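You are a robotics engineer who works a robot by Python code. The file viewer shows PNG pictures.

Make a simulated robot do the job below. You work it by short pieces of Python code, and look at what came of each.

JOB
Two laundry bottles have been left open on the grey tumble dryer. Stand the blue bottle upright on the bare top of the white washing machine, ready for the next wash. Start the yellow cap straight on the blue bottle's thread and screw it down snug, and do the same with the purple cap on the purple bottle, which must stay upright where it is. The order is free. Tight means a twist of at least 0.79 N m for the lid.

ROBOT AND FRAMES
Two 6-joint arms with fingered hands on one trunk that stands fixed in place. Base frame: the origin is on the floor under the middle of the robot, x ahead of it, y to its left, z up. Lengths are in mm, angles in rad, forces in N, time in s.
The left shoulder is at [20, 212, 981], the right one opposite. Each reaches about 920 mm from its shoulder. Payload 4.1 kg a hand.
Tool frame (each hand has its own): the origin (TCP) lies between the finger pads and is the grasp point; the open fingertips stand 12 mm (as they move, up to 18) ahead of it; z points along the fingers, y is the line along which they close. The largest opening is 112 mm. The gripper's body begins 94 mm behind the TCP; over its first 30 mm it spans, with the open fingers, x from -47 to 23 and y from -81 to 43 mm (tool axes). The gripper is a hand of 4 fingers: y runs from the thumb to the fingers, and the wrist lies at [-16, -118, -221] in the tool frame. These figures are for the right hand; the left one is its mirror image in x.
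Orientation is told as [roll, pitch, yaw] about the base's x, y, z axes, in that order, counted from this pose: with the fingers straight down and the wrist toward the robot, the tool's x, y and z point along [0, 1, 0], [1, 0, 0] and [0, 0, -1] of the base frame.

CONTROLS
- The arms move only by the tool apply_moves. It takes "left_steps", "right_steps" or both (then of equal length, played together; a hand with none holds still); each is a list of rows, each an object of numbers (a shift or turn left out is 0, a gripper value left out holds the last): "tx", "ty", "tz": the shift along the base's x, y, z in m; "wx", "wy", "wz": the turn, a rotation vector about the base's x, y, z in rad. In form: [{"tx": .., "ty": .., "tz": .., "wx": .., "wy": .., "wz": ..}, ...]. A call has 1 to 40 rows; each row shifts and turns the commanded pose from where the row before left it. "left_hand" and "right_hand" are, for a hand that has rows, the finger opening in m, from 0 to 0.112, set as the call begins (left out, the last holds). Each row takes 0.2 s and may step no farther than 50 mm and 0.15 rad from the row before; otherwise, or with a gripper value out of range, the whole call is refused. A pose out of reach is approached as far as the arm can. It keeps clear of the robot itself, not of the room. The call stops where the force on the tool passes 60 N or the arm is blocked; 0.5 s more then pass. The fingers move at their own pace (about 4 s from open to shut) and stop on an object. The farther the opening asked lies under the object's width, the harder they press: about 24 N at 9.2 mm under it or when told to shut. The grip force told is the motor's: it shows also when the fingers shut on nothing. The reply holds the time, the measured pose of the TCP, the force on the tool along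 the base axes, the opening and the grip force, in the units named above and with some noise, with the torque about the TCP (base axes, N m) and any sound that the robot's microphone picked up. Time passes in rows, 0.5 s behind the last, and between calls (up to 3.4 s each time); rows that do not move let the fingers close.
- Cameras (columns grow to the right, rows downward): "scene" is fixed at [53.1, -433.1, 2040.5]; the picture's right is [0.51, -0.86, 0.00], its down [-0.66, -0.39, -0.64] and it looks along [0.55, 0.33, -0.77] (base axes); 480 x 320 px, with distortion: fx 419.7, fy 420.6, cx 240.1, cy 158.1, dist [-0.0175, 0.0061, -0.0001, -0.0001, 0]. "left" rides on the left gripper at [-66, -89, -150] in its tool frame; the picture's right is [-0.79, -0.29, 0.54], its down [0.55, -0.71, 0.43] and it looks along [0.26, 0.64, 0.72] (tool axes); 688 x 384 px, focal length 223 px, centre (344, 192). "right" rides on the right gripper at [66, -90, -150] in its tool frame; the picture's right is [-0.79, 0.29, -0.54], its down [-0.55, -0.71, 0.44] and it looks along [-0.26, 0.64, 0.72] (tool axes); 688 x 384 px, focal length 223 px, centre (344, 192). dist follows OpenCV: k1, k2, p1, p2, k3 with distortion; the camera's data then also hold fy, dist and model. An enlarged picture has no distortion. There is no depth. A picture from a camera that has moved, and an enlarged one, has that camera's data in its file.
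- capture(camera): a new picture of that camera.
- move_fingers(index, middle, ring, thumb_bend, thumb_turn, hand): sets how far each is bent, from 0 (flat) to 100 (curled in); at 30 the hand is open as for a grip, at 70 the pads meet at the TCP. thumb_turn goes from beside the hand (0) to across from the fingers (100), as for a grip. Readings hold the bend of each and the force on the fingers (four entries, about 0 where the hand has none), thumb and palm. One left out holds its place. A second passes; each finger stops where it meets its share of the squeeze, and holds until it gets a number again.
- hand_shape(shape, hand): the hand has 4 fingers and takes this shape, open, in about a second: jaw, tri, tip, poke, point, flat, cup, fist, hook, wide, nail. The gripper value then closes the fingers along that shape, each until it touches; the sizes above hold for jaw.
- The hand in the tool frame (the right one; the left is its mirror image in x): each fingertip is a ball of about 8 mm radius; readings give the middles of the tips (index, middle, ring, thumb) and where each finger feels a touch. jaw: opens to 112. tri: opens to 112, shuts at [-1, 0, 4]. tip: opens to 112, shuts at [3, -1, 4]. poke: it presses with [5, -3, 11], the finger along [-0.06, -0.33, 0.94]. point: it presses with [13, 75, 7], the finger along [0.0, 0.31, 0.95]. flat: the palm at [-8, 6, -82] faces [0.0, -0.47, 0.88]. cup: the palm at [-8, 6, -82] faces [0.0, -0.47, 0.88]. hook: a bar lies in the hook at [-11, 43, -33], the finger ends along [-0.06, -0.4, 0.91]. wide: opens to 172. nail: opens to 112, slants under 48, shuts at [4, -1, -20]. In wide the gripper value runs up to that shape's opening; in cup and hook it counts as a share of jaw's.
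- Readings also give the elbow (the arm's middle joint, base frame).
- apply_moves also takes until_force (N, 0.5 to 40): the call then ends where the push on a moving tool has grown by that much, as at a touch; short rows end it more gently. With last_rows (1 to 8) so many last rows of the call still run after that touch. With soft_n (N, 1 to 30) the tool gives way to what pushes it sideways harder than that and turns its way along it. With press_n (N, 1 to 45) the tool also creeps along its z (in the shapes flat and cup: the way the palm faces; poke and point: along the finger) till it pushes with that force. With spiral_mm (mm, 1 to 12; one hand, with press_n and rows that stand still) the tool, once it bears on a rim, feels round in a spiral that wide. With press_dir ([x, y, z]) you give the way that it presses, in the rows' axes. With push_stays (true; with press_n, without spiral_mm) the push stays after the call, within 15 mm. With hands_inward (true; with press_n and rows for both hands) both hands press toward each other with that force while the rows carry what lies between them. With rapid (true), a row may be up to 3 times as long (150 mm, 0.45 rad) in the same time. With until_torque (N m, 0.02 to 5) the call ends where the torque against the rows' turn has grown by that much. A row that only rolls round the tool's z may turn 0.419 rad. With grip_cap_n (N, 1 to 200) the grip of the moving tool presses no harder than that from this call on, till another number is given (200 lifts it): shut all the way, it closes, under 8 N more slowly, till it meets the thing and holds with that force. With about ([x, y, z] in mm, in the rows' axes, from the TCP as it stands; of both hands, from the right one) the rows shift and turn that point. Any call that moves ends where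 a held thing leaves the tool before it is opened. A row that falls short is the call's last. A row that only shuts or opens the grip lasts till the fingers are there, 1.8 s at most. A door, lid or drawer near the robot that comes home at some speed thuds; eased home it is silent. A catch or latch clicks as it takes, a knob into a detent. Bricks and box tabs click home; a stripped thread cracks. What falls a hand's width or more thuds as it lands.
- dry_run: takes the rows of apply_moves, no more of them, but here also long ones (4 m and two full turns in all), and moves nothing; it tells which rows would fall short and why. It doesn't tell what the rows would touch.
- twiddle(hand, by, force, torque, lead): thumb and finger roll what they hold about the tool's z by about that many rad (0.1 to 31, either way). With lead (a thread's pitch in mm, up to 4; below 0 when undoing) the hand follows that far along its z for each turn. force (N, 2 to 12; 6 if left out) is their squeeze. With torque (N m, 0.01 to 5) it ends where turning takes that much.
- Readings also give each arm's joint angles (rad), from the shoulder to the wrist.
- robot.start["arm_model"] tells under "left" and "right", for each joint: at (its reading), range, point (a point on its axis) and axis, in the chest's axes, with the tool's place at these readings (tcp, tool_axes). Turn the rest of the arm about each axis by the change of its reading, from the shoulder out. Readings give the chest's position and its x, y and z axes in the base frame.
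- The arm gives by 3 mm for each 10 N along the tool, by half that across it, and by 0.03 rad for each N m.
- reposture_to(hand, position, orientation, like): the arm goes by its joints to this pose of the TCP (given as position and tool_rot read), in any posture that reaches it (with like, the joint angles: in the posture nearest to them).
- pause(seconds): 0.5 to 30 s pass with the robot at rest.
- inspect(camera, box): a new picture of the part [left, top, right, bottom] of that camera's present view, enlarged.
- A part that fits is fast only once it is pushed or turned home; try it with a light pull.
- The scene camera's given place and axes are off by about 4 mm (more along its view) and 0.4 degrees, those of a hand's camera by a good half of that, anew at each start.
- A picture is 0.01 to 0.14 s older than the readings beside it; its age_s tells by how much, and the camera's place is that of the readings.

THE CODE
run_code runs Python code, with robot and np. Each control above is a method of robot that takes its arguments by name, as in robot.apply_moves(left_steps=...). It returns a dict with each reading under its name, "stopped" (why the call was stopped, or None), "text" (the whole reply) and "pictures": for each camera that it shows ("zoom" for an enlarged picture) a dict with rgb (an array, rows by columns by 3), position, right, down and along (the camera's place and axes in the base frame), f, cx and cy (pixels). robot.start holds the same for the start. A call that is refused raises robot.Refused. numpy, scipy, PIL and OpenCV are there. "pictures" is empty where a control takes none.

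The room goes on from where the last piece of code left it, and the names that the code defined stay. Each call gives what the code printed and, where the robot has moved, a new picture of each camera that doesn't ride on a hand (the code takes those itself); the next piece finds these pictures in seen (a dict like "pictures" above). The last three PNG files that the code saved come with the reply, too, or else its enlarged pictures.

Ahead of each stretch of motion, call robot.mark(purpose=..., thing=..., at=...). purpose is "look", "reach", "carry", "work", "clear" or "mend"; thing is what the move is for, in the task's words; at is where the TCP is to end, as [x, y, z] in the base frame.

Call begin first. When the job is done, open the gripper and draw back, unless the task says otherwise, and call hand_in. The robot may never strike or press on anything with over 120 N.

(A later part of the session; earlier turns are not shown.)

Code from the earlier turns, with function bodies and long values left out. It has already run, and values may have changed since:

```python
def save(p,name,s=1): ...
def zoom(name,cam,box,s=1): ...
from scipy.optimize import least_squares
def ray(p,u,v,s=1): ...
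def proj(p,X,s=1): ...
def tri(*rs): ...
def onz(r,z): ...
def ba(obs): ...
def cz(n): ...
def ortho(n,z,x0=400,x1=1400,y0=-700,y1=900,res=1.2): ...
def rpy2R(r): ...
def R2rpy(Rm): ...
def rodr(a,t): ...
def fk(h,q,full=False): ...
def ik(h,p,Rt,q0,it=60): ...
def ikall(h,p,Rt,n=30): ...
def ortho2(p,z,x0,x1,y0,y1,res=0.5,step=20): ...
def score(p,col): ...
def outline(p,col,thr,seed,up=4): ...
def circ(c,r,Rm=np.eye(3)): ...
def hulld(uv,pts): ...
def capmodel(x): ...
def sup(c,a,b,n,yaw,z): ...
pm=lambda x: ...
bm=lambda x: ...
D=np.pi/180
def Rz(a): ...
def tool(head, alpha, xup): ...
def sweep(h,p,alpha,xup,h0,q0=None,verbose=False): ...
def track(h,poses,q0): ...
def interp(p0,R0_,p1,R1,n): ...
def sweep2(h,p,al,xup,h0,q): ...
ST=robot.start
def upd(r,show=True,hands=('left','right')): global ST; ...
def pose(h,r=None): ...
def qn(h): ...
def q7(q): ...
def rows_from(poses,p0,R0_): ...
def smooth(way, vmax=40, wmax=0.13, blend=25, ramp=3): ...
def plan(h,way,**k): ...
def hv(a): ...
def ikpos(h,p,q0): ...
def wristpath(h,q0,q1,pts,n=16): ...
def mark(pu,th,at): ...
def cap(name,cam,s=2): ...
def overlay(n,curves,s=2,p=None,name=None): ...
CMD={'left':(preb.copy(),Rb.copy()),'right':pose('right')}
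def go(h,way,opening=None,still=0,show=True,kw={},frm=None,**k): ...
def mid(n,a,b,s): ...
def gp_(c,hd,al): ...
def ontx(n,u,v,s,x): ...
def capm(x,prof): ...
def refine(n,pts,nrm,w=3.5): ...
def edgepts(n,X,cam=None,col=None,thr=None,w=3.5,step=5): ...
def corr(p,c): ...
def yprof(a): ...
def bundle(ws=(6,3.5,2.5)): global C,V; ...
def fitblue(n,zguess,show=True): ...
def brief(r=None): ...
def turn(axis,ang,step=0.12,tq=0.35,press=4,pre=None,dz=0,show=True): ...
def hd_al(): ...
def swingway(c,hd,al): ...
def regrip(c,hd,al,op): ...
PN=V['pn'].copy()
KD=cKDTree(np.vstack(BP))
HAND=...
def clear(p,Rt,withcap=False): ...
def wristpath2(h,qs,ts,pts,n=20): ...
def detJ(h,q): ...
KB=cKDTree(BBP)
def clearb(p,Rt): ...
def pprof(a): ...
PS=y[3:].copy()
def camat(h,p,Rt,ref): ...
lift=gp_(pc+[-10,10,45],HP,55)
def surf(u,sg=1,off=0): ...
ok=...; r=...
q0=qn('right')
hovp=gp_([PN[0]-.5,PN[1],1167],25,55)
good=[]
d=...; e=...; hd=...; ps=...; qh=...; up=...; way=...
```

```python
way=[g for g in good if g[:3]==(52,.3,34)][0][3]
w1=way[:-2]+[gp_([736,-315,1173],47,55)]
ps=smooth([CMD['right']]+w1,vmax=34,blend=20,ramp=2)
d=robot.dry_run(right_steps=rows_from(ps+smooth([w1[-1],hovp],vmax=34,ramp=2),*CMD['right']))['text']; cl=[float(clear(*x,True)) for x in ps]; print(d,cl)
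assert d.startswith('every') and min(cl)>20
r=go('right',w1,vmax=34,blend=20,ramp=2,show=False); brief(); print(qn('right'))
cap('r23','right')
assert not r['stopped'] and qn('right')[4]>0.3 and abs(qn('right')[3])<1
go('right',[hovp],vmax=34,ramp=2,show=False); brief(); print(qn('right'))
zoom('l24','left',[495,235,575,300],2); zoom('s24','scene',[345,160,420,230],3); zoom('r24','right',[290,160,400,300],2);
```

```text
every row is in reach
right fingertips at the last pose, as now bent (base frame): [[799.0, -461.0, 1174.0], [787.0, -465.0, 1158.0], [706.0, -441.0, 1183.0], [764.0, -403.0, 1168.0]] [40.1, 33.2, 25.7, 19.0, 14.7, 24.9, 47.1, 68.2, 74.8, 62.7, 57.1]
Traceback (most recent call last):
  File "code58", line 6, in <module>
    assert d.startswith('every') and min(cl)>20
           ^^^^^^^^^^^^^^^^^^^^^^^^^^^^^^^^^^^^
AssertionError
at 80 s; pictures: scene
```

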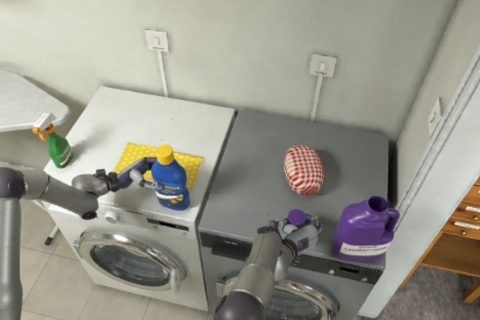

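```python
up=gp_([712,-255,1172],50,55); qh,e=ik('right',*up,[-0.09,0.44,1.3,-0.4,0.32,1.2],200); print(qh,e)
tc=q0[4]/(q0[4]-qh[4]); qc=q0+(qh-q0)*tc
way=wristpath2('right',[q0,qc,qh],[0,tc,1],[CMD['right'][0],[710,-232,1060],up[0]]); way[-1]=up
w1=way+[gp_([736,-315,1173],47,55)]
ps=smooth([CMD['right']]+w1,vmax=32,blend=20,ramp=2)
d=robot.dry_run(right_steps=rows_from(ps+smooth([w1[-1],hovp],vmax=34,ramp=2),*CMD['right']))['text']; cl=[float(clear(*x,True)) for x in ps]; print(d,cl)
assert d.startswith('every') and min(cl)>25
r=go('right',w1,vmax=32,blend=20,ramp=2,show=False); brief(); print(qn('right'))
cap('r23','right')
assert not r['stopped'] and qn('right')[4]>0.3 and abs(qn('right')[3])<1
go('right',[hovp],vmax=34,ramp=2,show=False); brief(); print(qn('right'))
zoom('l24','left',[495,235,575,300],2); zoom('s24','scene',[345,160,420,230],3); zoom('r24','right',[290,160,400,300],2);
```

```text
[-0.107  0.424  1.362 -0.486  0.313  1.319] 2.788893140135726e-06
every row is in reach
right fingertips at the last pose, as now bent (base frame): [[799.0, -461.0, 1174.0], [787.0, -465.0, 1158.0], [706.0, -441.0, 1183.0], [764.0, -403.0, 1168.0]] [42.2, 40.4, 39.0, 38.4, 38.4, 42.8, 55.9, 77.2, 90.8, 79.2, 62.6, 57.1]
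t 82.7 G [ 735.2 -315.4 1173.4] hd 47.2 al 55.2 roll 0.2 F [-0.2, -0.4, 0.5] T [0.02, -0.03, 0.0] op 46.8 ff [12.1, 10.5, 0.1, 0.0, 23.2, 0.1] 
   left F [0.1, 0.0, -4.7] T [0.02, -0.06, 0.02] ff [11.2, 8.9, 1.9, 0.0, 22.4, 0.1] | stop: None []
[-0.019  0.511  1.107 -0.258  0.438  1.066]
t 84.5 G [ 778.7 -432.7 1167.2] hd 24.7 al 55.1 roll -0.1 F [0.8, -0.6, 0.5] T [0.04, 0.03, -0.03] op 46.8 ff [12.0, 10.6, 0.0, 0.1, 23.3, 0.1] 
   left F [-0.9, 0.3, -4.2] T [0.02, -0.05, 0.01] ff [11.1, 8.9, 2.0, 0.1, 22.5, 0.1] | stop: None []
[ 0.072  0.658  0.927 -0.82   0.496  1.71 ]
l24 (384, 688, 3) {'position': array([ 501.4,  293.9, 1060.3]), 'right': array([-0.142, -0.656,  0.741]), 'down': array([-0.602, -0.537, -0.591]), 'along': array([ 0.786, -0.53 , -0.319]), 'f': 1316.9, 'cx': -784.4, 'cy': -254.0, 'age_s': 0.036}
s24 (320, 480, 3) {'position': array([  53.1, -433.1, 2040.5]), 'right': array([ 0.514, -0.858,  0.   ]), 'down': array([-0.658, -0.394, -0.642]), 'along': array([ 0.55 ,  0.33 , -0.767]), 'f': 1915.4, 'cx': -411.7, 'cy': -8.7, 'age_s': 0.039}
r24 (384, 688, 3) {'position': array([ 661. , -390. , 1309.2]), 'right': array([-0.693, -0.635, -0.343]), 'down': array([-0.26 ,  0.663, -0.702]), 'along': array([ 0.673, -0.397, -0.624]), 'f': 611.4, 'cx': 341.3, 'cy': 87.8, 'age_s': 0.034}
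at 84 s; pictures: scene, l24.png, s24.png, r24.png
```

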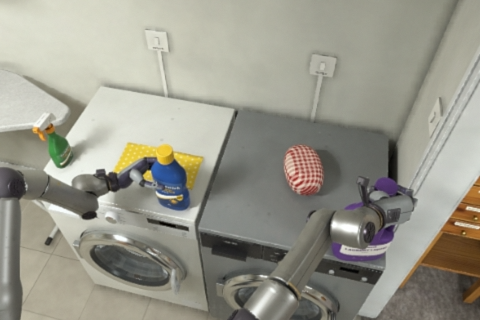

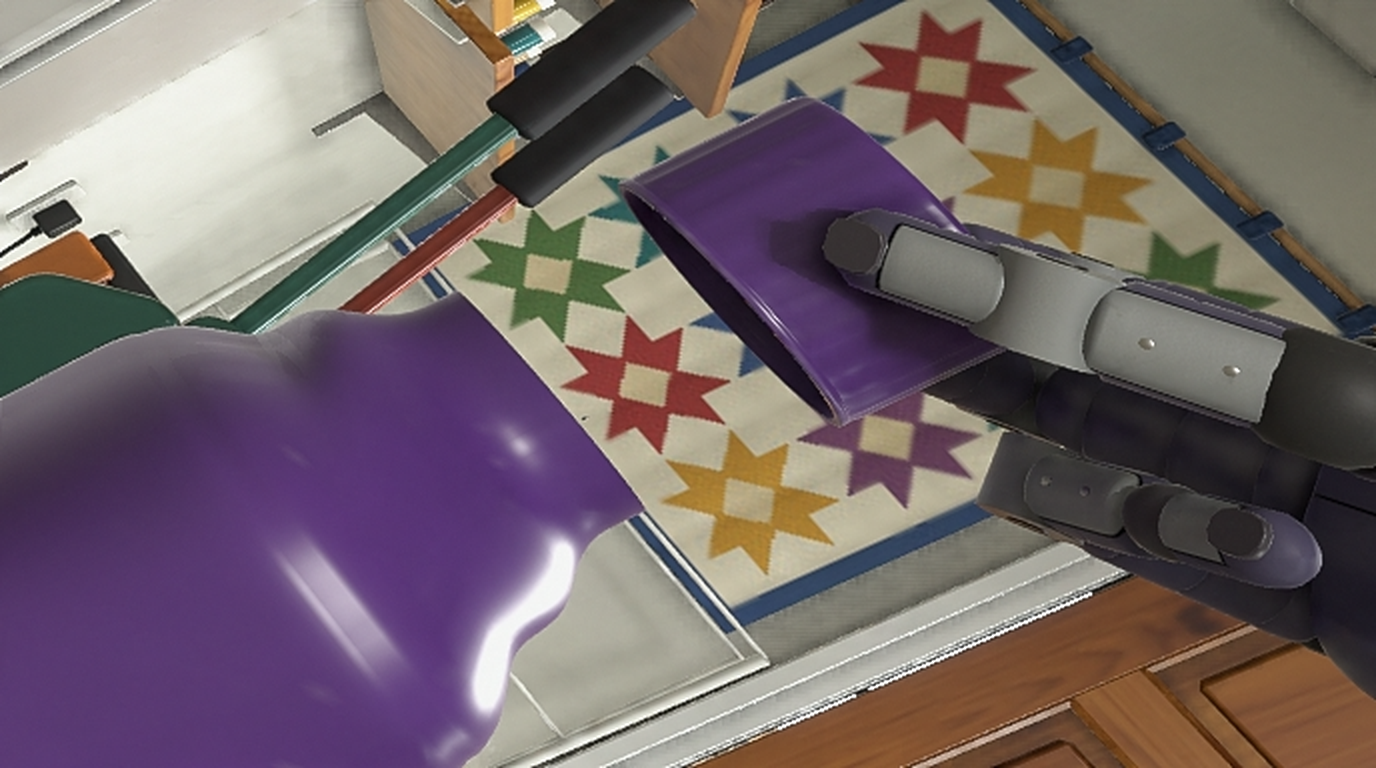

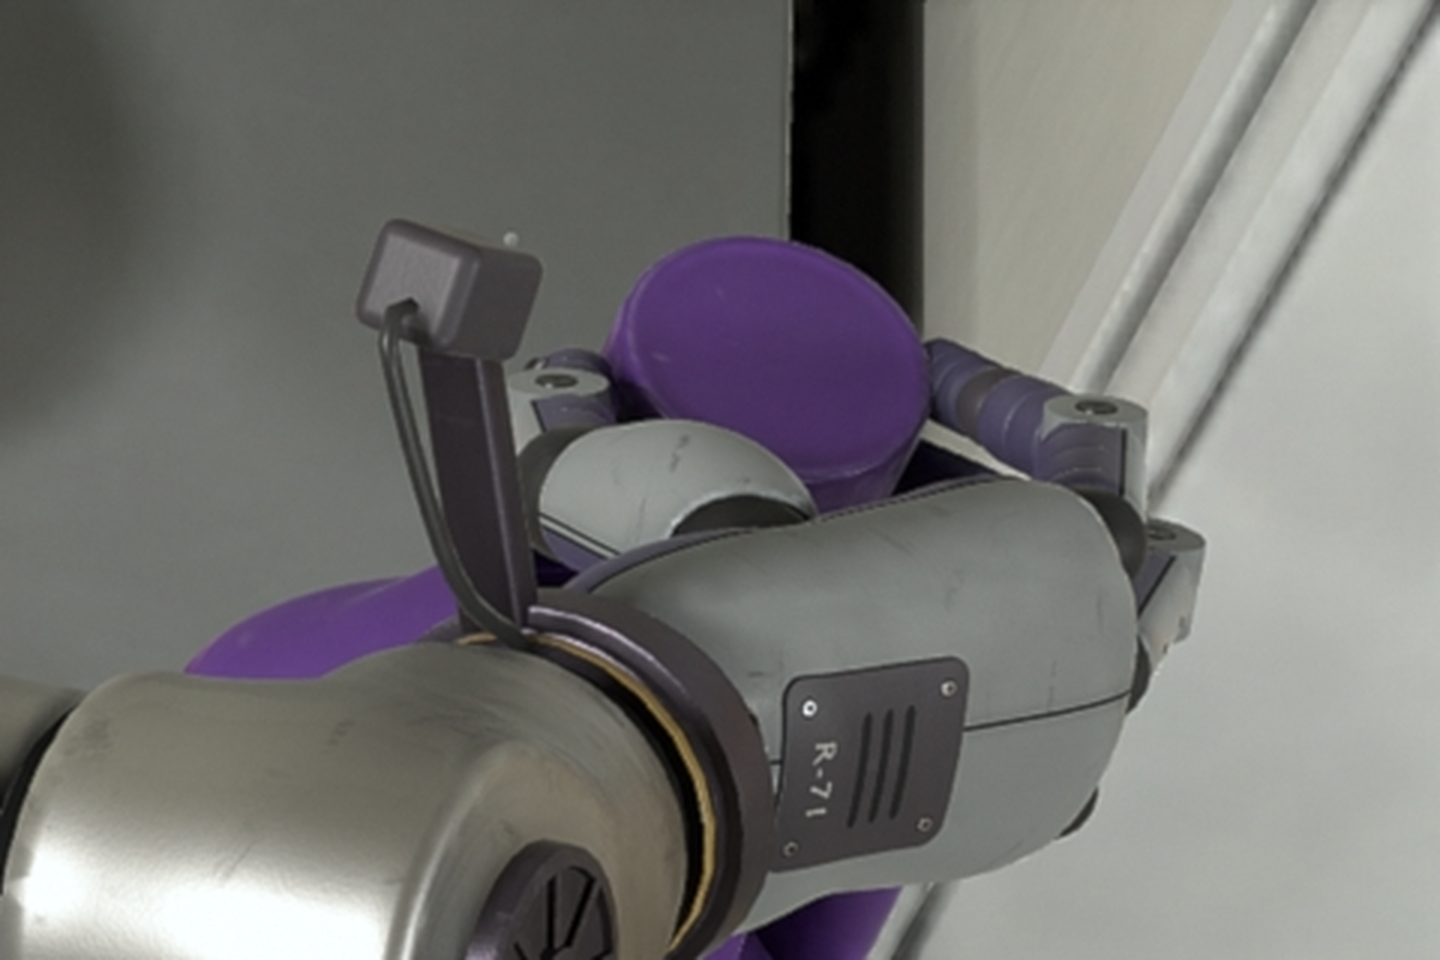

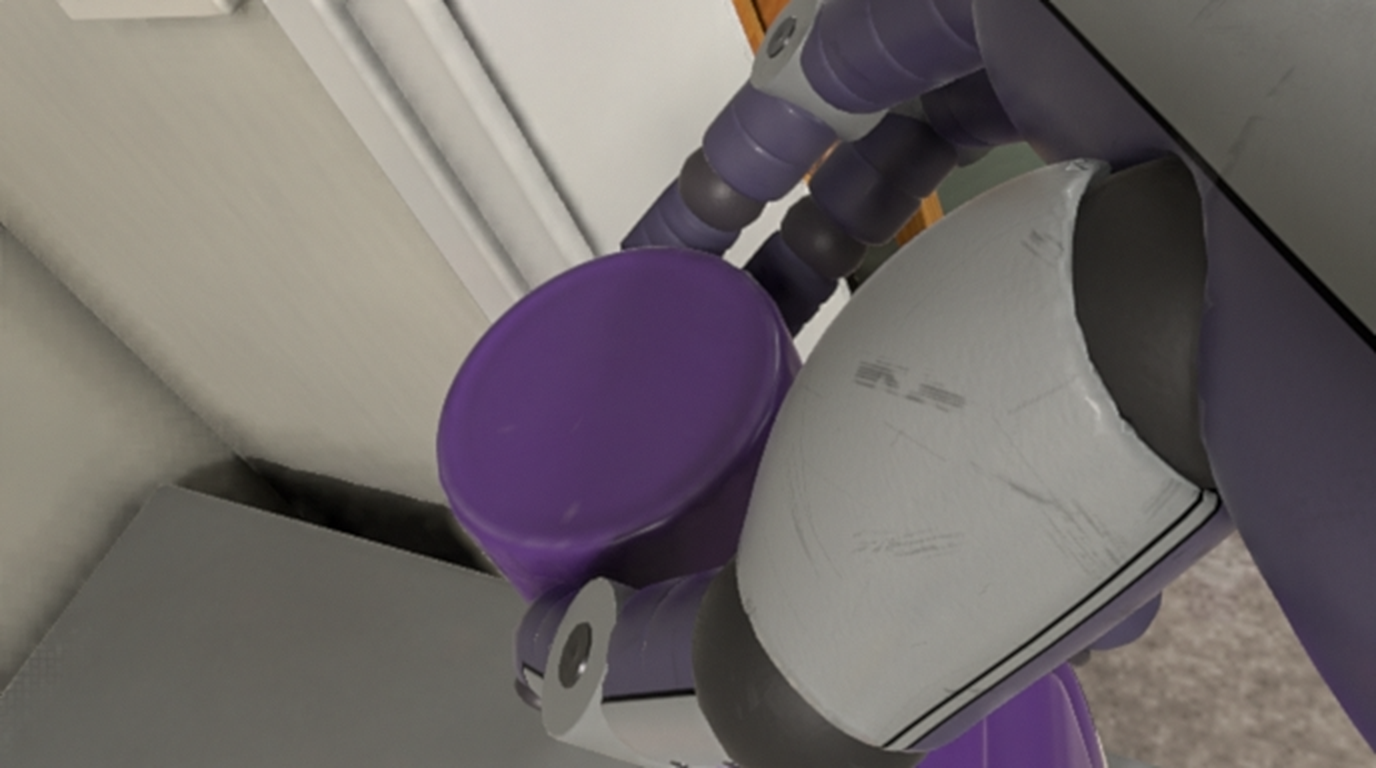

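```python
def fitp(views,x0,ws=(8,4,2.5),free=False):
    x=np.r_[x0,PS]
    for w in ws:
        E={n:edgepts(n,capm(x,pprof(x[5:])),col='p',thr=.08,w=w,step=3) for n in views}; E={n:e for n,e in E.items() if len(e)}
        s=least_squares(lambda x:np.concatenate([hulld(proj(cz(n),capm(x,pprof(x[5:]))),E[n]) for n in E]+[(x[5:]-PS)*(1 if free else 50),x[3:5]*50]),x,loss='soft_l1',f_scale=.5,x_scale=[1,1,1,.02,.02,1,1,1]); x=s.x
    print('cap',views,x,round(np.median(np.abs(s.fun)),2),[len(e) for e in E.values()]); return x
def fitn(views,x0):
    x=np.r_[x0,26.]
    for w in (7,4,2.5):
        E={n:edgepts(n,circ(x[:3],x[3]),col=None if n[0]=='s' else 'p',thr=.1,w=w,step=3) for n in views}
        s=least_squares(lambda x:np.concatenate([hulld(proj(cz(n),circ(x[:3],x[3])),E[n]) for n in E]),x,loss='soft_l1',f_scale=.5); x=s.x
    print('neck',views,x,round(np.median(np.abs(s.fun)),2),[len(e) for e in E.values()]); return x
xc=fitp(['l24','s24'],[779,-431.5,1142,0,0],free=True); fitp(['l24','s24','r24'],xc[:5],free=True); xn=fitn(['s_pneck','l24'],PN)
mark('clear','blue bottle',[575,275,1000])
upd(robot.move_fingers(index=12,middle=12,ring=12,thumb_bend=30,hand='left'),hands=['left'])
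cap('l25','left'); zoom('s25','scene',[90,120,230,230],3);
```

```text
cap ['l24', 's24'] [ 780.633 -434.072 1141.47    -0.002   -0.002   29.199   28.565   40.133] 0.25 [89, 61]
cap ['l24', 's24', 'r24'] [ 780.109 -432.88  1141.443    0.003    0.002   28.947   28.575   39.785] 0.26 [91, 56, 109]
neck ['s_pneck', 'l24'] [ 778.99  -432.42  1101.297   25.97 ] 0.22 [135, 46]
time: 85.8
left_position: [622.1, 175.9, 982.0]
left_tool_rot: [-1.483, -0.005, 0.231]
left_contact_force: [0.3, 0.4, -0.1]
left_mean force: [-0.33, 0.11, -1.35]
left_ft_torque: [0.01, -0.01, -0.01]
left_opening: 132.4
left_grasp_force: 0.0
left_shape: fingers
left_bend: [20.0, 20.0, 21.0, 35.0, 100.0]
left_finger forces: [0.0, 0.1, 0.0, 0.0, 0.0, 0.0]
left_fingertips: [[-14.1, 82.0, -6.7], [11.2, 83.7, -1.2], [35.8, 79.2, -7.4], [6.1, -64.3, 1.4]]
left_joint angles: [0.248, 0.66, 0.0, 2.042, -1.051, -1.033, 1.63]
left_elbow: [267.3, 362.8, 1216.7]
s25 (320, 480, 3) {'position': array([  53.1, -433.1, 2040.5]), 'right': array([ 0.514, -0.858,  0.   ]), 'down': array([-0.658, -0.394, -0.642]), 'along': array([ 0.55 ,  0.33 , -0.767]), 'f': 1220.9, 'cx': 473.5, 'cy': 110.7, 'age_s': 0.036}
at 86 s; pictures: scene, l25.png, s25.png
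```

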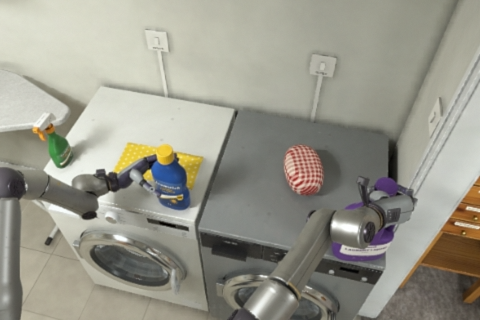

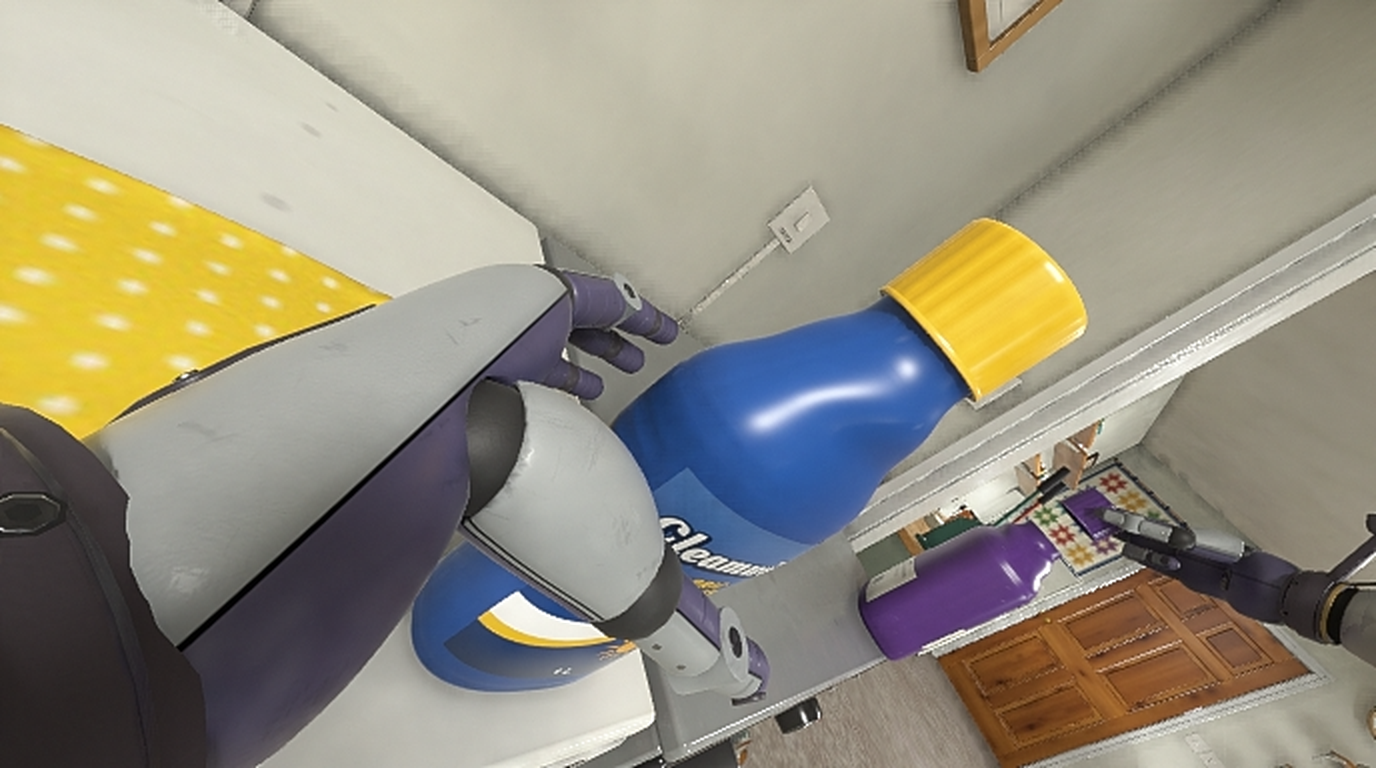

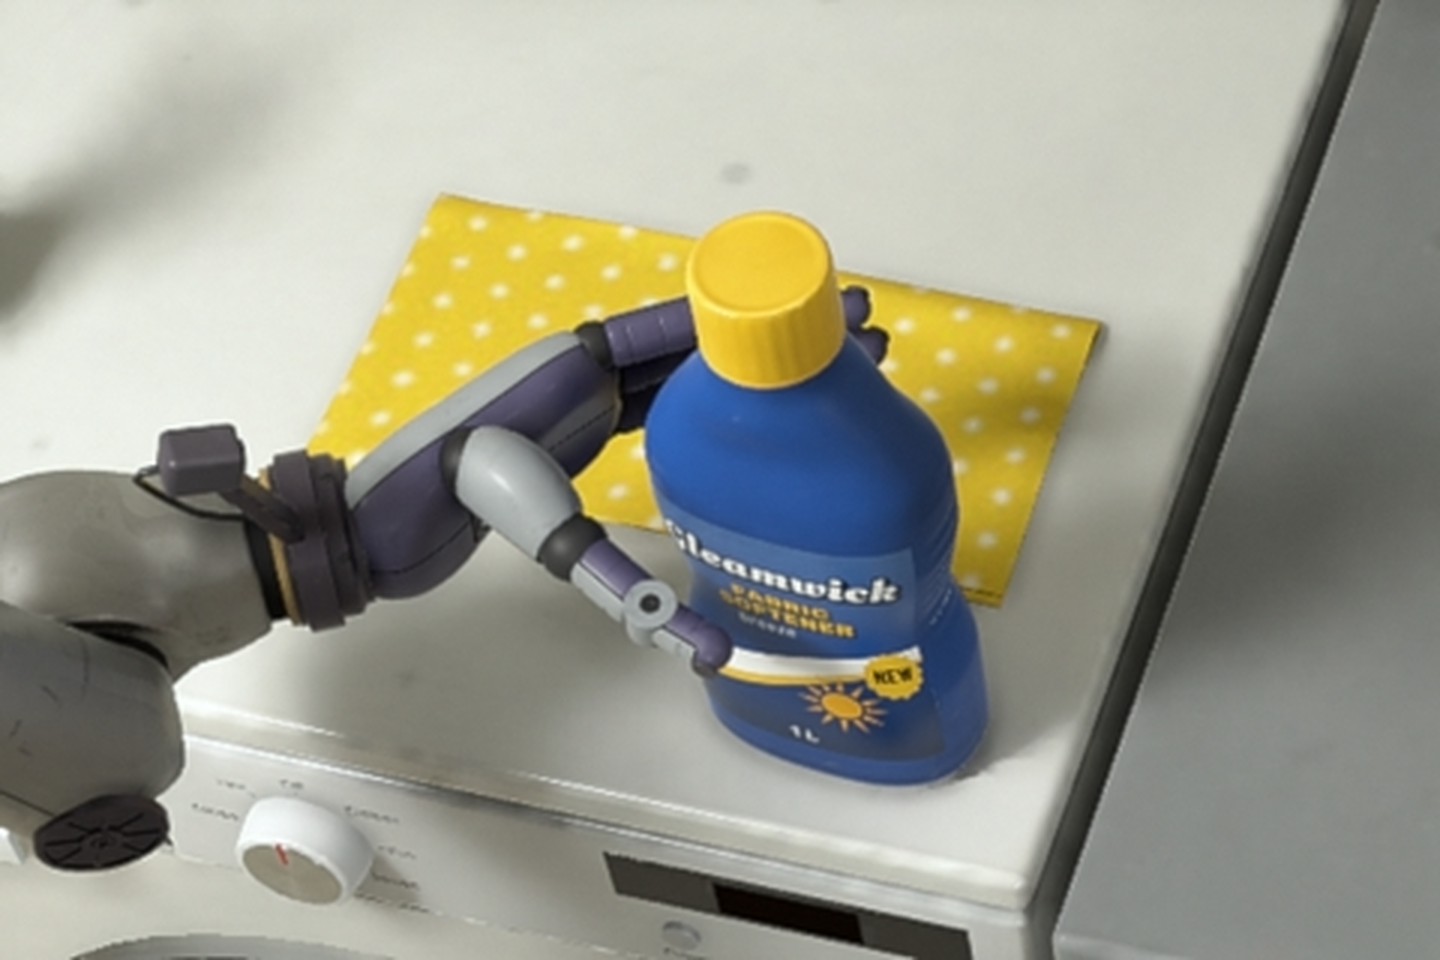

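```python
CMD['left']=pose('left'); p0,Rl0=CMD['left']
TIP=np.array([0,96,-10.])
for al in (80,90,100):
  for hd in (-82,-86,-90,-94):
    for u in (-58,):
        tp,n,lev=surf(u,1,8); tp[2]=1000; Rt=tool(hd*D,al*D,-1); fin=(tp-Rt@TIP,Rt); pre=(fin[0]+n*14-25*hv(-38*D),Rt)
        way=[(p0+[-4,12,205],Rl0),(np.array([635,40,1190.]),Rl0),(pre[0]+[-45,110,10],Rt),pre,fin]
        ps=smooth([CMD['left']]+way[:-1],vmax=44,blend=35)+interp(*pre,*fin,4)
        t=track('left',ps,qn('left'))
        d=robot.dry_run(left_steps=rows_from(ps,*CMD['left']))['text'].split('\n')[0]
        print(al,hd,u,len(ps),t[-5][0].round(2),t[-1][0].round(2),max(e for a,e in t)<1e-3,round(detJ('left',t[0][0]),2),round(detJ('left',t[-1][0]),2),d[:170])
```

```text
80 -82 -58 26 [-0.7   1.35  0.84 -0.02 -0.24  1.22] [-0.72  1.51  0.51 -0.09 -0.07  1.29] False 1.47 0.06 left hand would fall short: row 26 (row 26: the arm is stretched; short by 4.0 mm and 0.0 rad; another posture of the arm reaches the last pose)
80 -86 -58 25 [-0.66  1.34  0.92 -0.36 -0.31  1.52] [-0.68  1.47  0.66 -0.53 -0.19  1.7 ] True 1.47 0.24 every row is in reach
80 -90 -58 25 [-0.62  1.33  0.96 -0.64 -0.37  1.75] [-0.63  1.46  0.71 -0.87 -0.28  1.99] True 1.47 0.33 every row is in reach
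80 -94 -58 25 [-0.57  1.34  0.96 -0.89 -0.42  1.95] [-0.57  1.48  0.68 -1.18 -0.35  2.26] True 1.47 0.3 every row is in reach
90 -82 -58 26 [-0.69  1.4   0.89 -0.15 -0.48  1.43] [-0.7   1.54  0.57 -0.16 -0.3   1.46] True 1.47 0.25 every row is in reach
90 -86 -58 25 [-0.65  1.39  0.93 -0.35 -0.51  1.6 ] [-0.67  1.52  0.65 -0.44 -0.37  1.7 ] True 1.47 0.37 every row is in reach
90 -90 -58 25 [-0.61  1.38  0.95 -0.55 -0.55  1.76] [-0.62  1.52  0.68 -0.68 -0.43  1.91] True 1.47 0.42 every row is in reach
90 -94 -58 25 [-0.56  1.39  0.94 -0.75 -0.58  1.92] [-0.57  1.54  0.65 -0.93 -0.48  2.12] True 1.47 0.38 every row is in reach
100 -82 -58 26 [-0.68  1.48  0.84 -0.17 -0.65  1.56] [-0.69  1.65  0.46 -0.21 -0.44  1.61] True 1.47 0.22 every row is in reach
100 -86 -58 25 [-0.64  1.46  0.88 -0.34 -0.68  1.69] [-0.66  1.62  0.54 -0.41 -0.5   1.78] True 1.47 0.32 every row is in reach
100 -90 -58 25 [-0.6   1.46  0.89 -0.5  -0.7   1.81] [-0.62  1.62  0.55 -0.6  -0.54  1.96] True 1.47 0.33 every row is in reach
100 -94 -58 25 [-0.56  1.47  0.88 -0.66 -0.73  1.94] [-0.57  1.66  0.48 -0.83 -0.57  2.17] True 1.47 0.2 every row is in reach
at 86 s; pictures: scene
```

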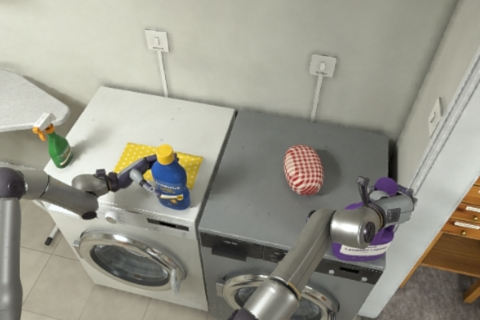

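```python
LH=np.array([[-14,96,-14,9],[11,98,-8,9],[37,94,-14,9],[3,-64,2,10],[-13,75,-45,12],[11,75,-45,12],[36,73,-45,12],[-12,45,-80,15],[11,45,-80,15],[35,42,-78,17],[35,15,-105,20],[-5,15,-105,20],[30,-15,-128,22],[16,-50,-140,40],[0,-58,-35,12],[0,-45,-70,18],[-66,-89,-150,22],[16,-80,-172,45]],float)
def spheres(h,q):
    p,Rt,Ps,As=fk(h,q,True); Hs=LH if h=='left' else np.r_[HAND,[[66,-90,-150,22],[-16,-80,-172,45]]]
    S=[np.c_[p+Hs[:,:3]@Rt.T,Hs[:,3]]]
    w=Ps[4]; w2=w-As[4]*((w-Ps[3])@As[4])
    S.append(np.array([[*w,55],[*(w+(w-w2)*.3),50]]+[[*(w2+(Ps[3]-w2)*t),52] for t in np.linspace(0,1,6)]+[[*Ps[2],65]]))
    return np.vstack(S)
Rt=tool(-86*D,88*D,-1); tp,nb,lev=surf(-58,1,8); tp[2]=1000; fin=(tp-Rt@TIP,Rt); pre=(fin[0]+nb*16-15*hv(-38*D),Rt)
way=[(p0+[-12,48,30],Rl0),(p0+[-35,55,170],Rl0),(np.array([560,110,1175.]),Rl0),(np.array([590,-130,1030.]),Rt),(pre[0]+[-40,75,0],Rt),pre]
wayB=[(p0+[-22,88,10],Rl0),(np.array([490,262,1010.]),tool(-68*D,80*D,-1)),(np.array([465,100,1010.]),tool(-68*D,84*D,-1)),(pre[0]+[-50,75,0],Rt),pre]
for w in (way,wayB):
    ps=smooth([CMD['left']]+w,vmax=44,blend=30); t=track('left',ps,qn('left')); SR=spheres('right',qn('right'))
    print(len(ps),robot.dry_run(left_steps=rows_from(ps,*CMD['left']))['text'].split('\n')[0])
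    for (p_,_),(q,e) in zip(ps,t):
        S=spheres('left',q); dd=np.linalg.norm(S[:,None,:3]-SR[None,:,:3],axis=2)-S[:,None,3]-SR[None,:,3]
        print(p_.round(),q.round(2),'blue',(KB.query(S[:,:3])[0]-S[:,3]).min().round(),'purple',(KD.query(S[:,:3])[0]-S[:,3]).min().round(),'right',dd.min().round(),'zmin',(S[:,2]-S[:,3]).min().round())
S=spheres('left',ik('left',*fin,t[-1][0],200)[0]); q=qn('right')
for hd in (25,38,25,10,-5,-17):
    q=track('right',interp(*fk('right',q),*gp_([*PN[:2],1120],hd,55),6),q)[-1][0]; SR=spheres('right',q)
    print(hd,(np.linalg.norm(S[:,None,:3]-SR[None,:,:3],axis=2)-S[:,None,3]-SR[None,:,3]).min().round())
```

```text
23 every row is in reach
[620. 184. 987.] [ 0.26  0.64  2.04 -1.08 -1.03  1.65] blue 23.0 purple 548.0 right 525.0 zmin 929.0
[ 615.  204. 1000.] [ 0.3   0.61  2.04 -1.14 -1.03  1.7 ] blue 26.0 purple 568.0 right 536.0 zmin 938.0
[ 608.  223. 1026.] [ 0.34  0.55  2.03 -1.21 -1.02  1.79] blue 34.0 purple 589.0 right 543.0 zmin 960.0
[ 601.  227. 1066.] [ 0.33  0.46  2.03 -1.25 -0.98  1.88] blue 49.0 purple 595.0 right 532.0 zmin 994.0
[ 594.  229. 1108.] [ 0.31  0.38  2.01 -1.3  -0.95  1.99] blue 65.0 purple 601.0 right 521.0 zmin 1030.0
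[ 587.  225. 1144.] [ 0.29  0.32  2.   -1.34 -0.91  2.08] blue 73.0 purple 604.0 right 509.0 zmin 1061.0
[ 579.  194. 1159.] [ 0.2   0.27  2.05 -1.26 -0.85  2.05] blue 45.0 purple 581.0 right 475.0 zmin 1078.0
[ 570.  154. 1167.] [ 0.08  0.24  2.11 -1.12 -0.78  1.97] blue 17.0 purple 548.0 right 434.0 zmin 1090.0
[ 563.  115. 1170.] [-0.04  0.23  2.15 -0.97 -0.73  1.87] blue 15.0 purple 512.0 right 394.0 zmin 1099.0
[ 564.   78. 1156.] [-0.12  0.28  2.17 -0.83 -0.73  1.76] blue 1.0 purple 472.0 right 363.0 zmin 1090.0
[ 568.   42. 1134.] [-0.19  0.36  2.17 -0.73 -0.77  1.67] blue 6.0 purple 430.0 right 336.0 zmin 1072.0
[ 573.    7. 1112.] [-0.25  0.44  2.15 -0.64 -0.81  1.6 ] blue 22.0 purple 389.0 right 313.0 zmin 1054.0
[ 577.  -29. 1091.] [-0.3   0.53  2.13 -0.58 -0.86  1.55] blue 40.0 purple 349.0 right 292.0 zmin 1032.0
[ 582.  -65. 1069.] [-0.35  0.62  2.09 -0.53 -0.9   1.51] blue 60.0 purple 310.0 right 274.0 zmin 1009.0
[ 586. -100. 1048.] [-0.39  0.72  2.03 -0.49 -0.93  1.49] blue 82.0 purple 272.0 right 260.0 zmin 986.0
[ 594. -137. 1030.] [-0.43  0.81  1.95 -0.46 -0.94  1.48] blue 86.0 purple 233.0 right 247.0 zmin 967.0
[ 608. -175. 1021.] [-0.48  0.9   1.83 -0.41 -0.9   1.48] blue 90.0 purple 193.0 right 231.0 zmin 957.0
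[ 624. -213. 1013.] [-0.53  0.99  1.68 -0.38 -0.84  1.49] blue 101.0 purple 152.0 right 217.0 zmin 949.0
[ 640. -251. 1005.] [-0.57  1.09  1.52 -0.35 -0.77  1.5 ] blue 121.0 purple 112.0 right 204.0 zmin 941.0
[ 657. -288. 1000.] [-0.6   1.19  1.33 -0.34 -0.68  1.52] blue 145.0 purple 73.0 right 181.0 zmin 936.0
[ 675. -322. 1000.] [-0.63  1.29  1.1  -0.35 -0.56  1.56] blue 170.0 purple 40.0 right 162.0 zmin 936.0
[ 686. -343. 1000.] [-0.64  1.38  0.93 -0.38 -0.47  1.6 ] blue 187.0 purple 23.0 right 153.0 zmin 936.0
[ 690. -351. 1000.] [-0.65  1.42  0.84 -0.41 -0.43  1.64] blue 195.0 purple 17.0 right 151.0 zmin 934.0
23 left hand would fall short: row 8, 9, 10 (row 8: joint 3 at its end (1 is at the shoulder); short by 42.0 mm and 0.017 rad; another posture of the arm reaches the last pose)
[620. 185. 983.] [ 0.27  0.65  2.04 -1.08 -1.04  1.64] blue 23.0 purple 550.0 right 528.0 zmin 926.0
[614. 209. 986.] [ 0.33  0.63  2.04 -1.15 -1.05  1.68] blue 27.0 purple 573.0 right 547.0 zmin 926.0
[604. 245. 990.] [ 0.41  0.61  2.02 -1.25 -1.07  1.74] blue 44.0 purple 610.0 right 577.0 zmin 926.0
[576. 263. 996.] [ 0.46  0.53  2.11 -1.26 -1.08  1.71] blue 76.0 purple 635.0 right 585.0 zmin 938.0
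[ 535.  263. 1003.] [ 0.47  0.41  2.3  -1.18 -1.07  1.6 ] blue 72.0 purple 648.0 right 566.0 zmin 958.0
[ 498.  256. 1009.] [ 0.47  0.31  2.45 -1.09 -1.07  1.51] blue 75.0 purple 654.0 right 545.0 zmin 965.0
[ 484.  222. 1010.] [ 0.37  0.29  2.56 -0.93 -1.09  1.41] blue 50.0 purple 631.0 right 510.0 zmin 967.0
[ 477.  180. 1010.] [ 0.22  0.3   2.57 -0.75 -1.13  1.32] blue 19.0 purple 595.0 right 480.0 zmin 978.0
[ 471.  137. 1010.] [ 0.06  0.34  2.57 -0.56 -1.2   1.25] blue -4.0 purple 556.0 right 443.0 zmin 980.0
[ 470.   96. 1010.] [-0.1   0.4   2.57 -0.4  -1.26  1.22] blue -5.0 purple 515.0 right 403.0 zmin 977.0
[ 485.   57. 1009.] [-0.21  0.48  2.57 -0.32 -1.27  1.23] blue 18.0 purple 476.0 right 372.0 zmin 964.0
[ 503.   18. 1008.] [-0.3   0.55  2.52 -0.27 -1.24  1.24] blue 50.0 purple 433.0 right 350.0 zmin 956.0
[ 521.  -21. 1007.] [-0.36  0.62  2.42 -0.24 -1.2   1.26] blue 68.0 purple 387.0 right 331.0 zmin 954.0
[ 540.  -60. 1006.] [-0.42  0.69  2.3  -0.22 -1.15  1.28] blue 87.0 purple 341.0 right 310.0 zmin 951.0
[ 558.  -99. 1005.] [-0.47  0.76  2.18 -0.21 -1.09  1.3 ] blue 106.0 purple 295.0 right 285.0 zmin 948.0
[ 576. -138. 1003.] [-0.51  0.83  2.04 -0.21 -1.03  1.33] blue 129.0 purple 249.0 right 262.0 zmin 946.0
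[ 594. -176. 1002.] [-0.54  0.91  1.9  -0.22 -0.96  1.36] blue 125.0 purple 203.0 right 242.0 zmin 943.0
[ 612. -215. 1001.] [-0.57  0.99  1.74 -0.25 -0.88  1.4 ] blue 125.0 purple 158.0 right 225.0 zmin 940.0
[ 630. -254. 1000.] [-0.59  1.08  1.56 -0.28 -0.79  1.45] blue 133.0 purple 112.0 right 208.0 zmin 938.0
[ 651. -291. 1000.] [-0.61  1.18  1.35 -0.31 -0.69  1.5 ] blue 151.0 purple 70.0 right 180.0 zmin 936.0
[ 672. -323. 1000.] [-0.63  1.29  1.11 -0.34 -0.57  1.55] blue 172.0 purple 38.0 right 161.0 zmin 936.0
[ 685. -343. 1000.] [-0.64  1.37  0.93 -0.38 -0.47  1.6 ] blue 188.0 purple 22.0 right 153.0 zmin 936.0
[ 690. -351. 1000.] [-0.65  1.42  0.84 -0.41 -0.43  1.64] blue 195.0 purple 17.0 right 151.0 zmin 934.0
25 99.0
38 103.0
25 99.0
10 78.0
-5 45.0
-17 39.0
at 86 s; pictures: scene
```

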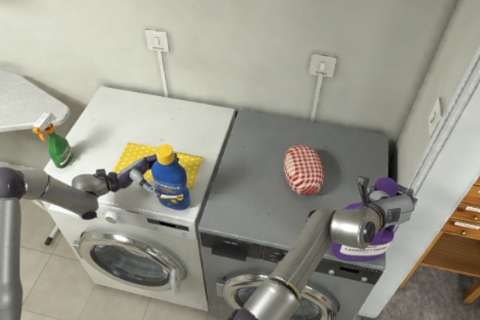

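```python
way=[(p0+[-8,34,70],Rl0),(p0+[-18,30,215],Rl0),(np.array([560,20,1200.]),Rl0),(np.array([592,-160,1035.]),Rt),(pre[0]+[-40,70,0],Rt),pre]
ps=smooth([CMD['left']]+way,vmax=46,blend=30); t=track('left',ps,qn('left'))
d=robot.dry_run(left_steps=rows_from(ps,*CMD['left']))['text']; print(len(ps),d)
cl=[]
for q,e in t:
    S=spheres('left',q); cl.append(float((KB.query(S[:,:3])[0]-S[:,3]).min().round()))
print(cl)
assert d.startswith('every') and min(cl)>=19 and min(cl[5:])>30
mark('reach','purple bottle',fin[0])
go('left',way,vmax=46,blend=30)
cap('l26','left'); zoom('s26','scene',[290,160,420,280],3); cap('r26','right');
```

```text
22 every row is in reach
left fingertips at the last pose, as now bent (base frame): [[772.0, -339.0, 1013.0], [775.0, -343.0, 988.0], [769.0, -337.0, 963.0], [627.0, -357.0, 993.0]]
[21.0, 23.0, 29.0, 39.0, 53.0, 75.0, 61.0, 44.0, 43.0, 50.0, 58.0, 65.0, 82.0, 93.0, 95.0, 97.0, 104.0, 120.0, 143.0, 169.0, 187.0, 195.0]
time: 90.7
left_position: [692.3, -354.1, 998.5]
left_tool_rot: [-1.532, -0.003, 0.07]
left_contact_force: [0.5, -0.4, 1.1]
left_ft_torque: [-0.04, 0.0, -0.02]
left_opening: 143.0
left_grasp_force: 0.1
left_shape: fingers
left_bend: [11.0, 12.0, 12.0, 28.0, 100.0]
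left_finger forces: [0.0, 0.0, 0.1, 0.0, 0.0, 0.0]
left_fingertips: [[-15.0, 92.2, -12.6], [10.6, 99.6, -6.1], [36.7, 93.0, -13.0], [5.6, -64.0, 2.3]]
left_joint angles: [-0.646, 1.429, 0.0, 0.82, -0.414, -0.415, 1.642]
left_elbow: [317.0, 5.4, 1073.2]
left joints allow a turn about the tool's z of: [0.524, -0.349]
s26 (320, 480, 3) {'position': array([  53.1, -433.1, 2040.5]), 'right': array([ 0.514, -0.858,  0.   ]), 'down': array([-0.658, -0.394, -0.642]), 'along': array([ 0.55 ,  0.33 , -0.767]), 'f': 1116.4, 'cx': -66.8, 'cy': -5.1, 'age_s': 0.024}
at 91 s; pictures: scene, l26.png, s26.png, r26.png
```

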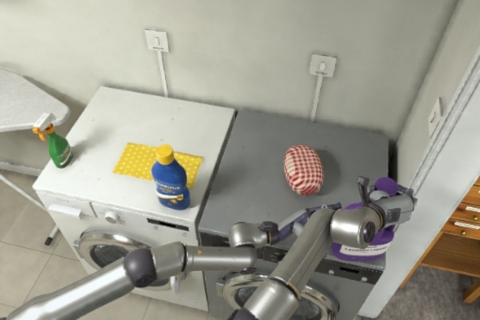

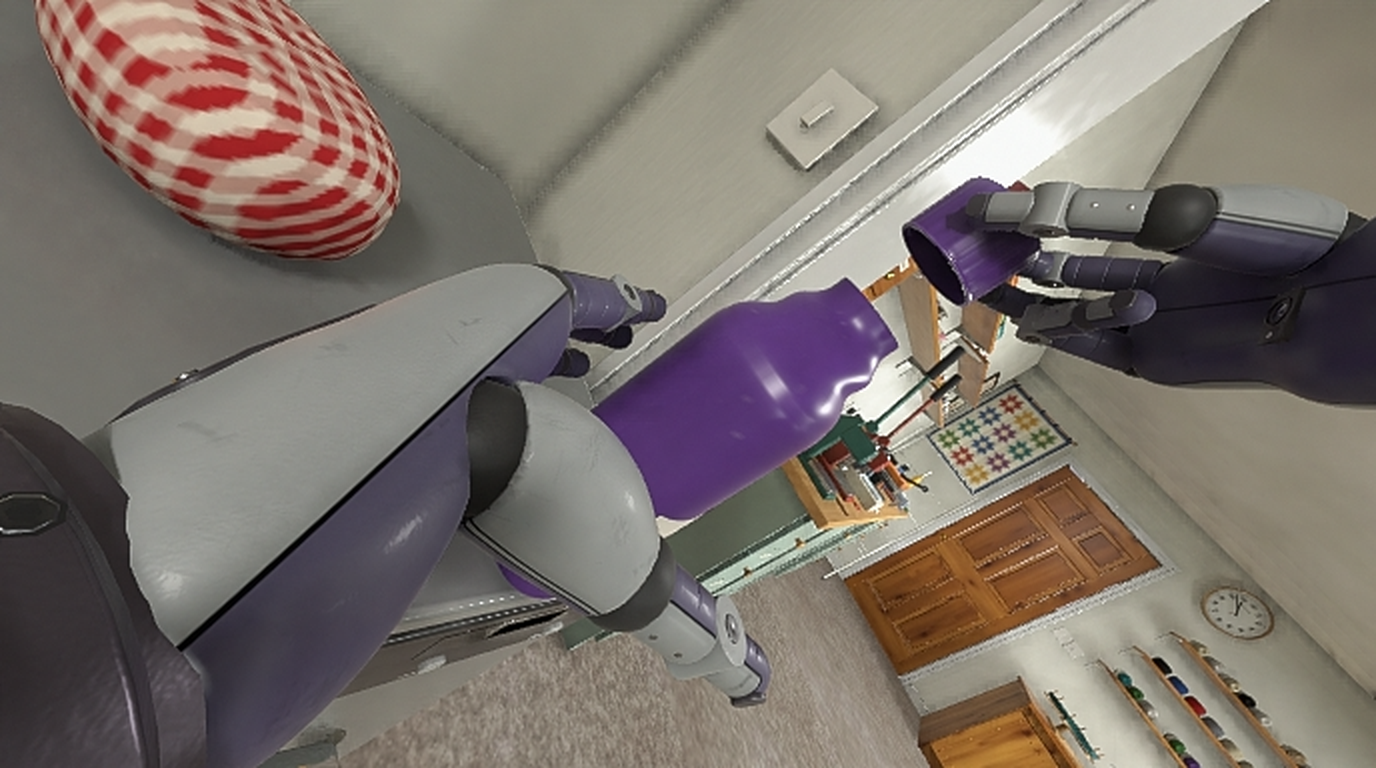

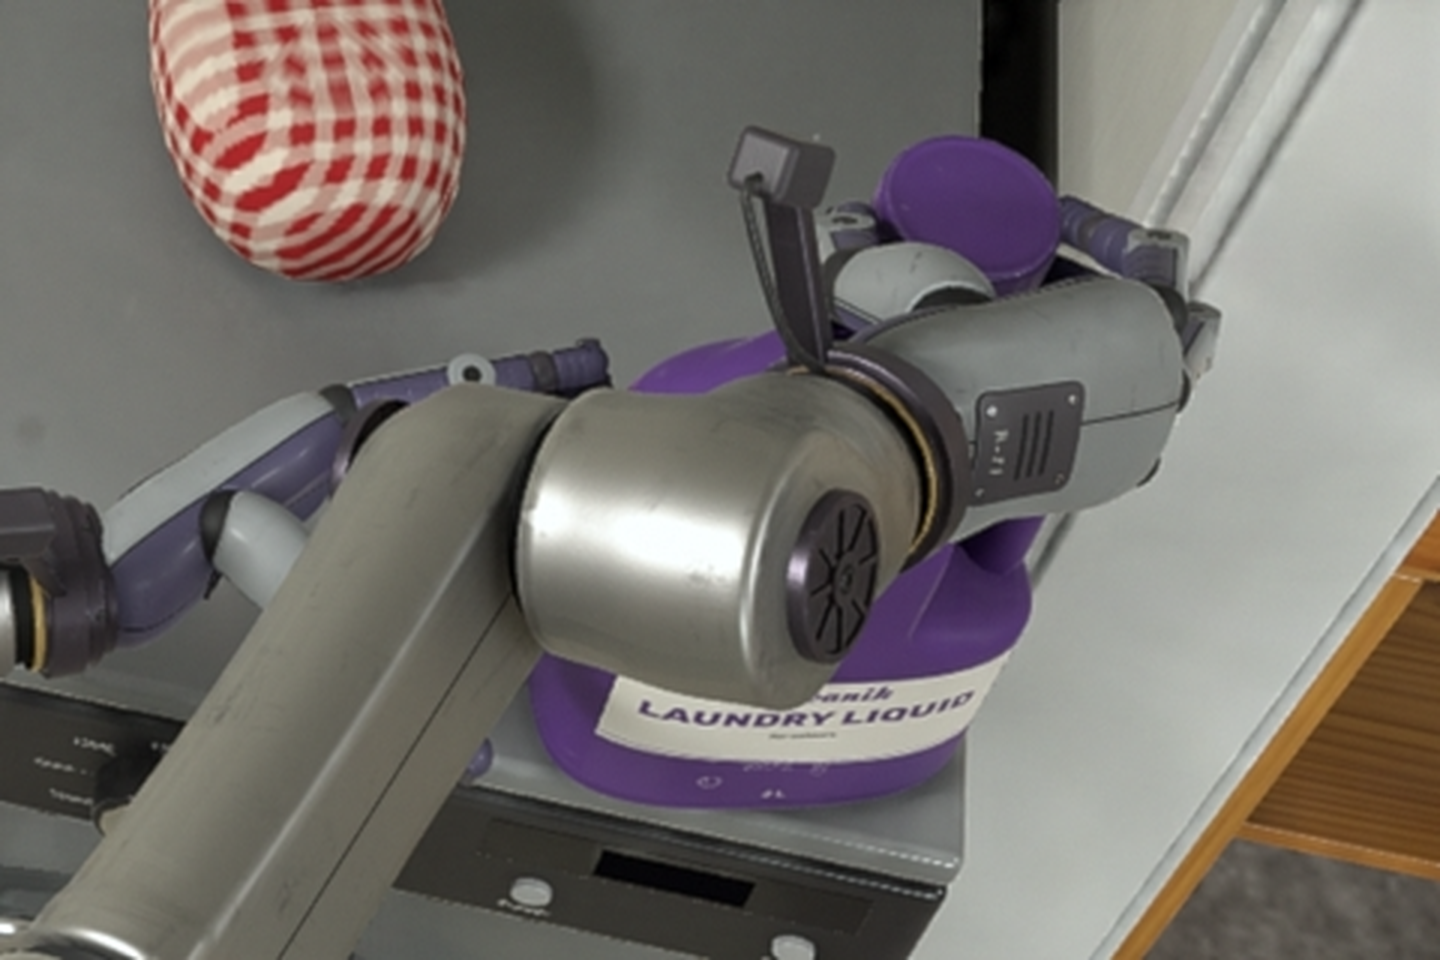

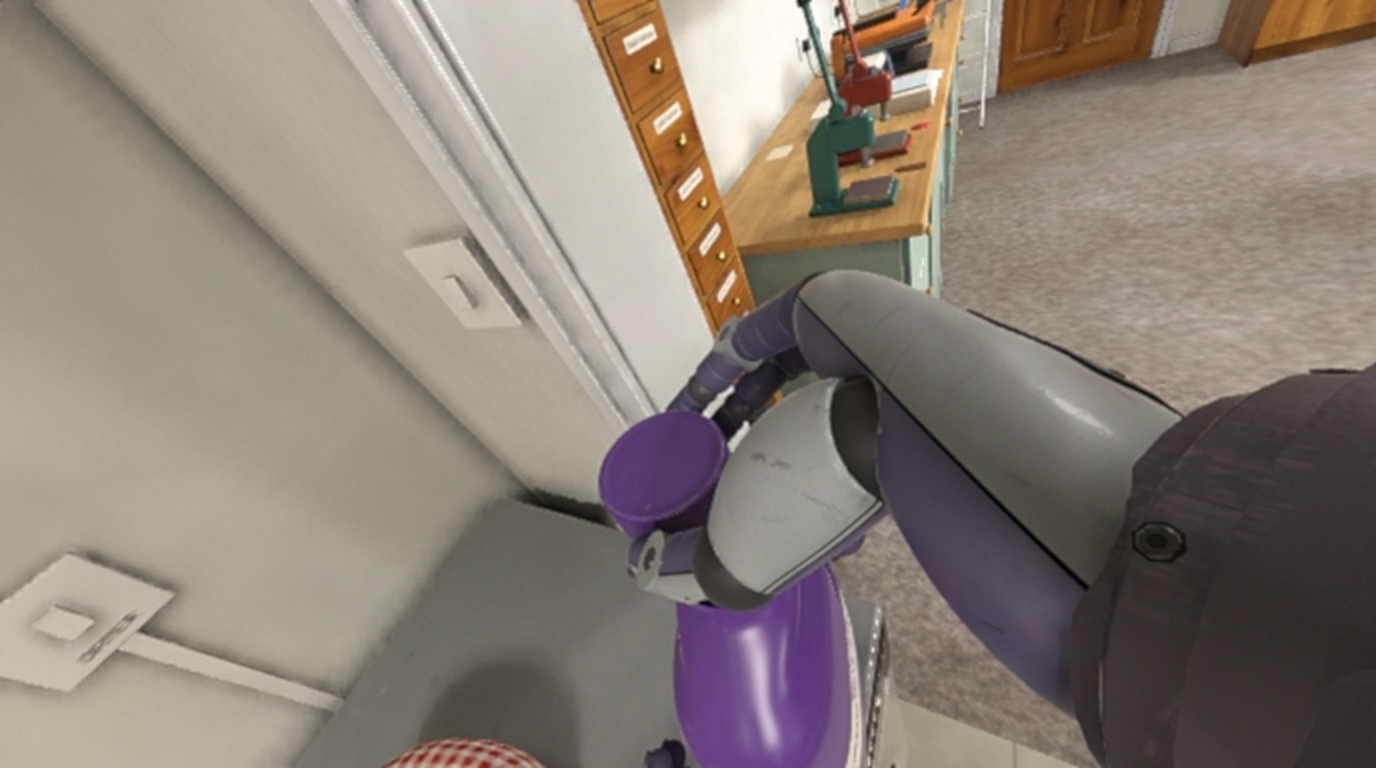

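```python
pm_,Rm_=pose('left'); tipw=pm_+Rm_@np.array(ST['left_fingertips'][0]); tp,nb,_=surf(-59,1,8); dlt=tp-tipw; dlt[2]=0; print(tipw,dlt)
pc0,Rc0=CMD['left']
way=[(pc0+dlt+nb*6,Rc0),(pc0+dlt-nb*7,Rc0)]
ps=smooth([CMD['left']]+way,vmax=2.5,ramp=1,blend=2)
d=robot.dry_run(left_steps=rows_from(ps,*CMD['left']))['text']; print(len(ps),d)
assert d.startswith('every')
go('left',way,vmax=2.5,ramp=1,blend=2,kw=dict(until_force=1.5))
zoom('l27','left',[400,80,530,200],2); zoom('s27','scene',[320,185,410,275],3); cap('r27','right');
```

```text
[ 783.388 -335.675 1014.254] [  2.981 -20.042   0.   ]
13 every row is in reach
left fingertips at the last pose, as now bent (base frame): [[780.0, -358.0, 1014.0], [788.0, -363.0, 988.0], [781.0, -356.0, 963.0], [626.0, -383.0, 993.0]]
time: 93.9
left_position: [690.9, -374.7, 998.6]
left_tool_rot: [-1.532, -0.002, 0.073]
left_contact_force: [0.1, -0.1, -0.4]
left_ft_torque: [-0.03, -0.01, 0.0]
left_opening: 144.5
left_grasp_force: 0.1
left_shape: fingers
left_bend: [11.0, 12.0, 12.0, 29.0, 100.0]
left_finger forces: [0.1, 0.7, 0.0, 0.1, 0.1, 0.0]
left_fingertips: [[-15.0, 93.7, -13.6], [11.4, 99.1, -6.1], [36.7, 93.0, -13.0], [5.6, -64.0, 2.3]]
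left_touch: [-, [10.7, 93.4, -2.3], -, -]
left_joint angles: [-0.672, 1.513, 0.0, 0.649, -0.436, -0.328, 1.682]
left_elbow: [312.0, -13.9, 1043.2]
left joints allow a turn about the tool's z of: [0.349, -0.175]
stopped in row 13 (left hand): the force on the tool changed by as much as was asked; the commanded pose now lies on the row's line, as far along as the tool got
l27 (384, 688, 3) {'position': array([ 591.2, -234.5, 1069.6]), 'right': array([-0.246, -0.589,  0.77 ]), 'down': array([-0.678, -0.463, -0.571]), 'along': array([ 0.693, -0.663, -0.285]), 'f': 713.3, 'cx': -43.2, 'cy': 358.4, 'age_s': 0.034}
s27 (320, 480, 3) {'position': array([  53.1, -433.1, 2040.5]), 'right': array([ 0.514, -0.858,  0.   ]), 'down': array([-0.658, -0.394, -0.642]), 'along': array([ 0.55 ,  0.33 , -0.767]), 'f': 1488.6, 'cx': -204.3, 'cy': -95.5, 'age_s': 0.037}
at 94 s; pictures: scene, l27.png, s27.png, r27.png
```

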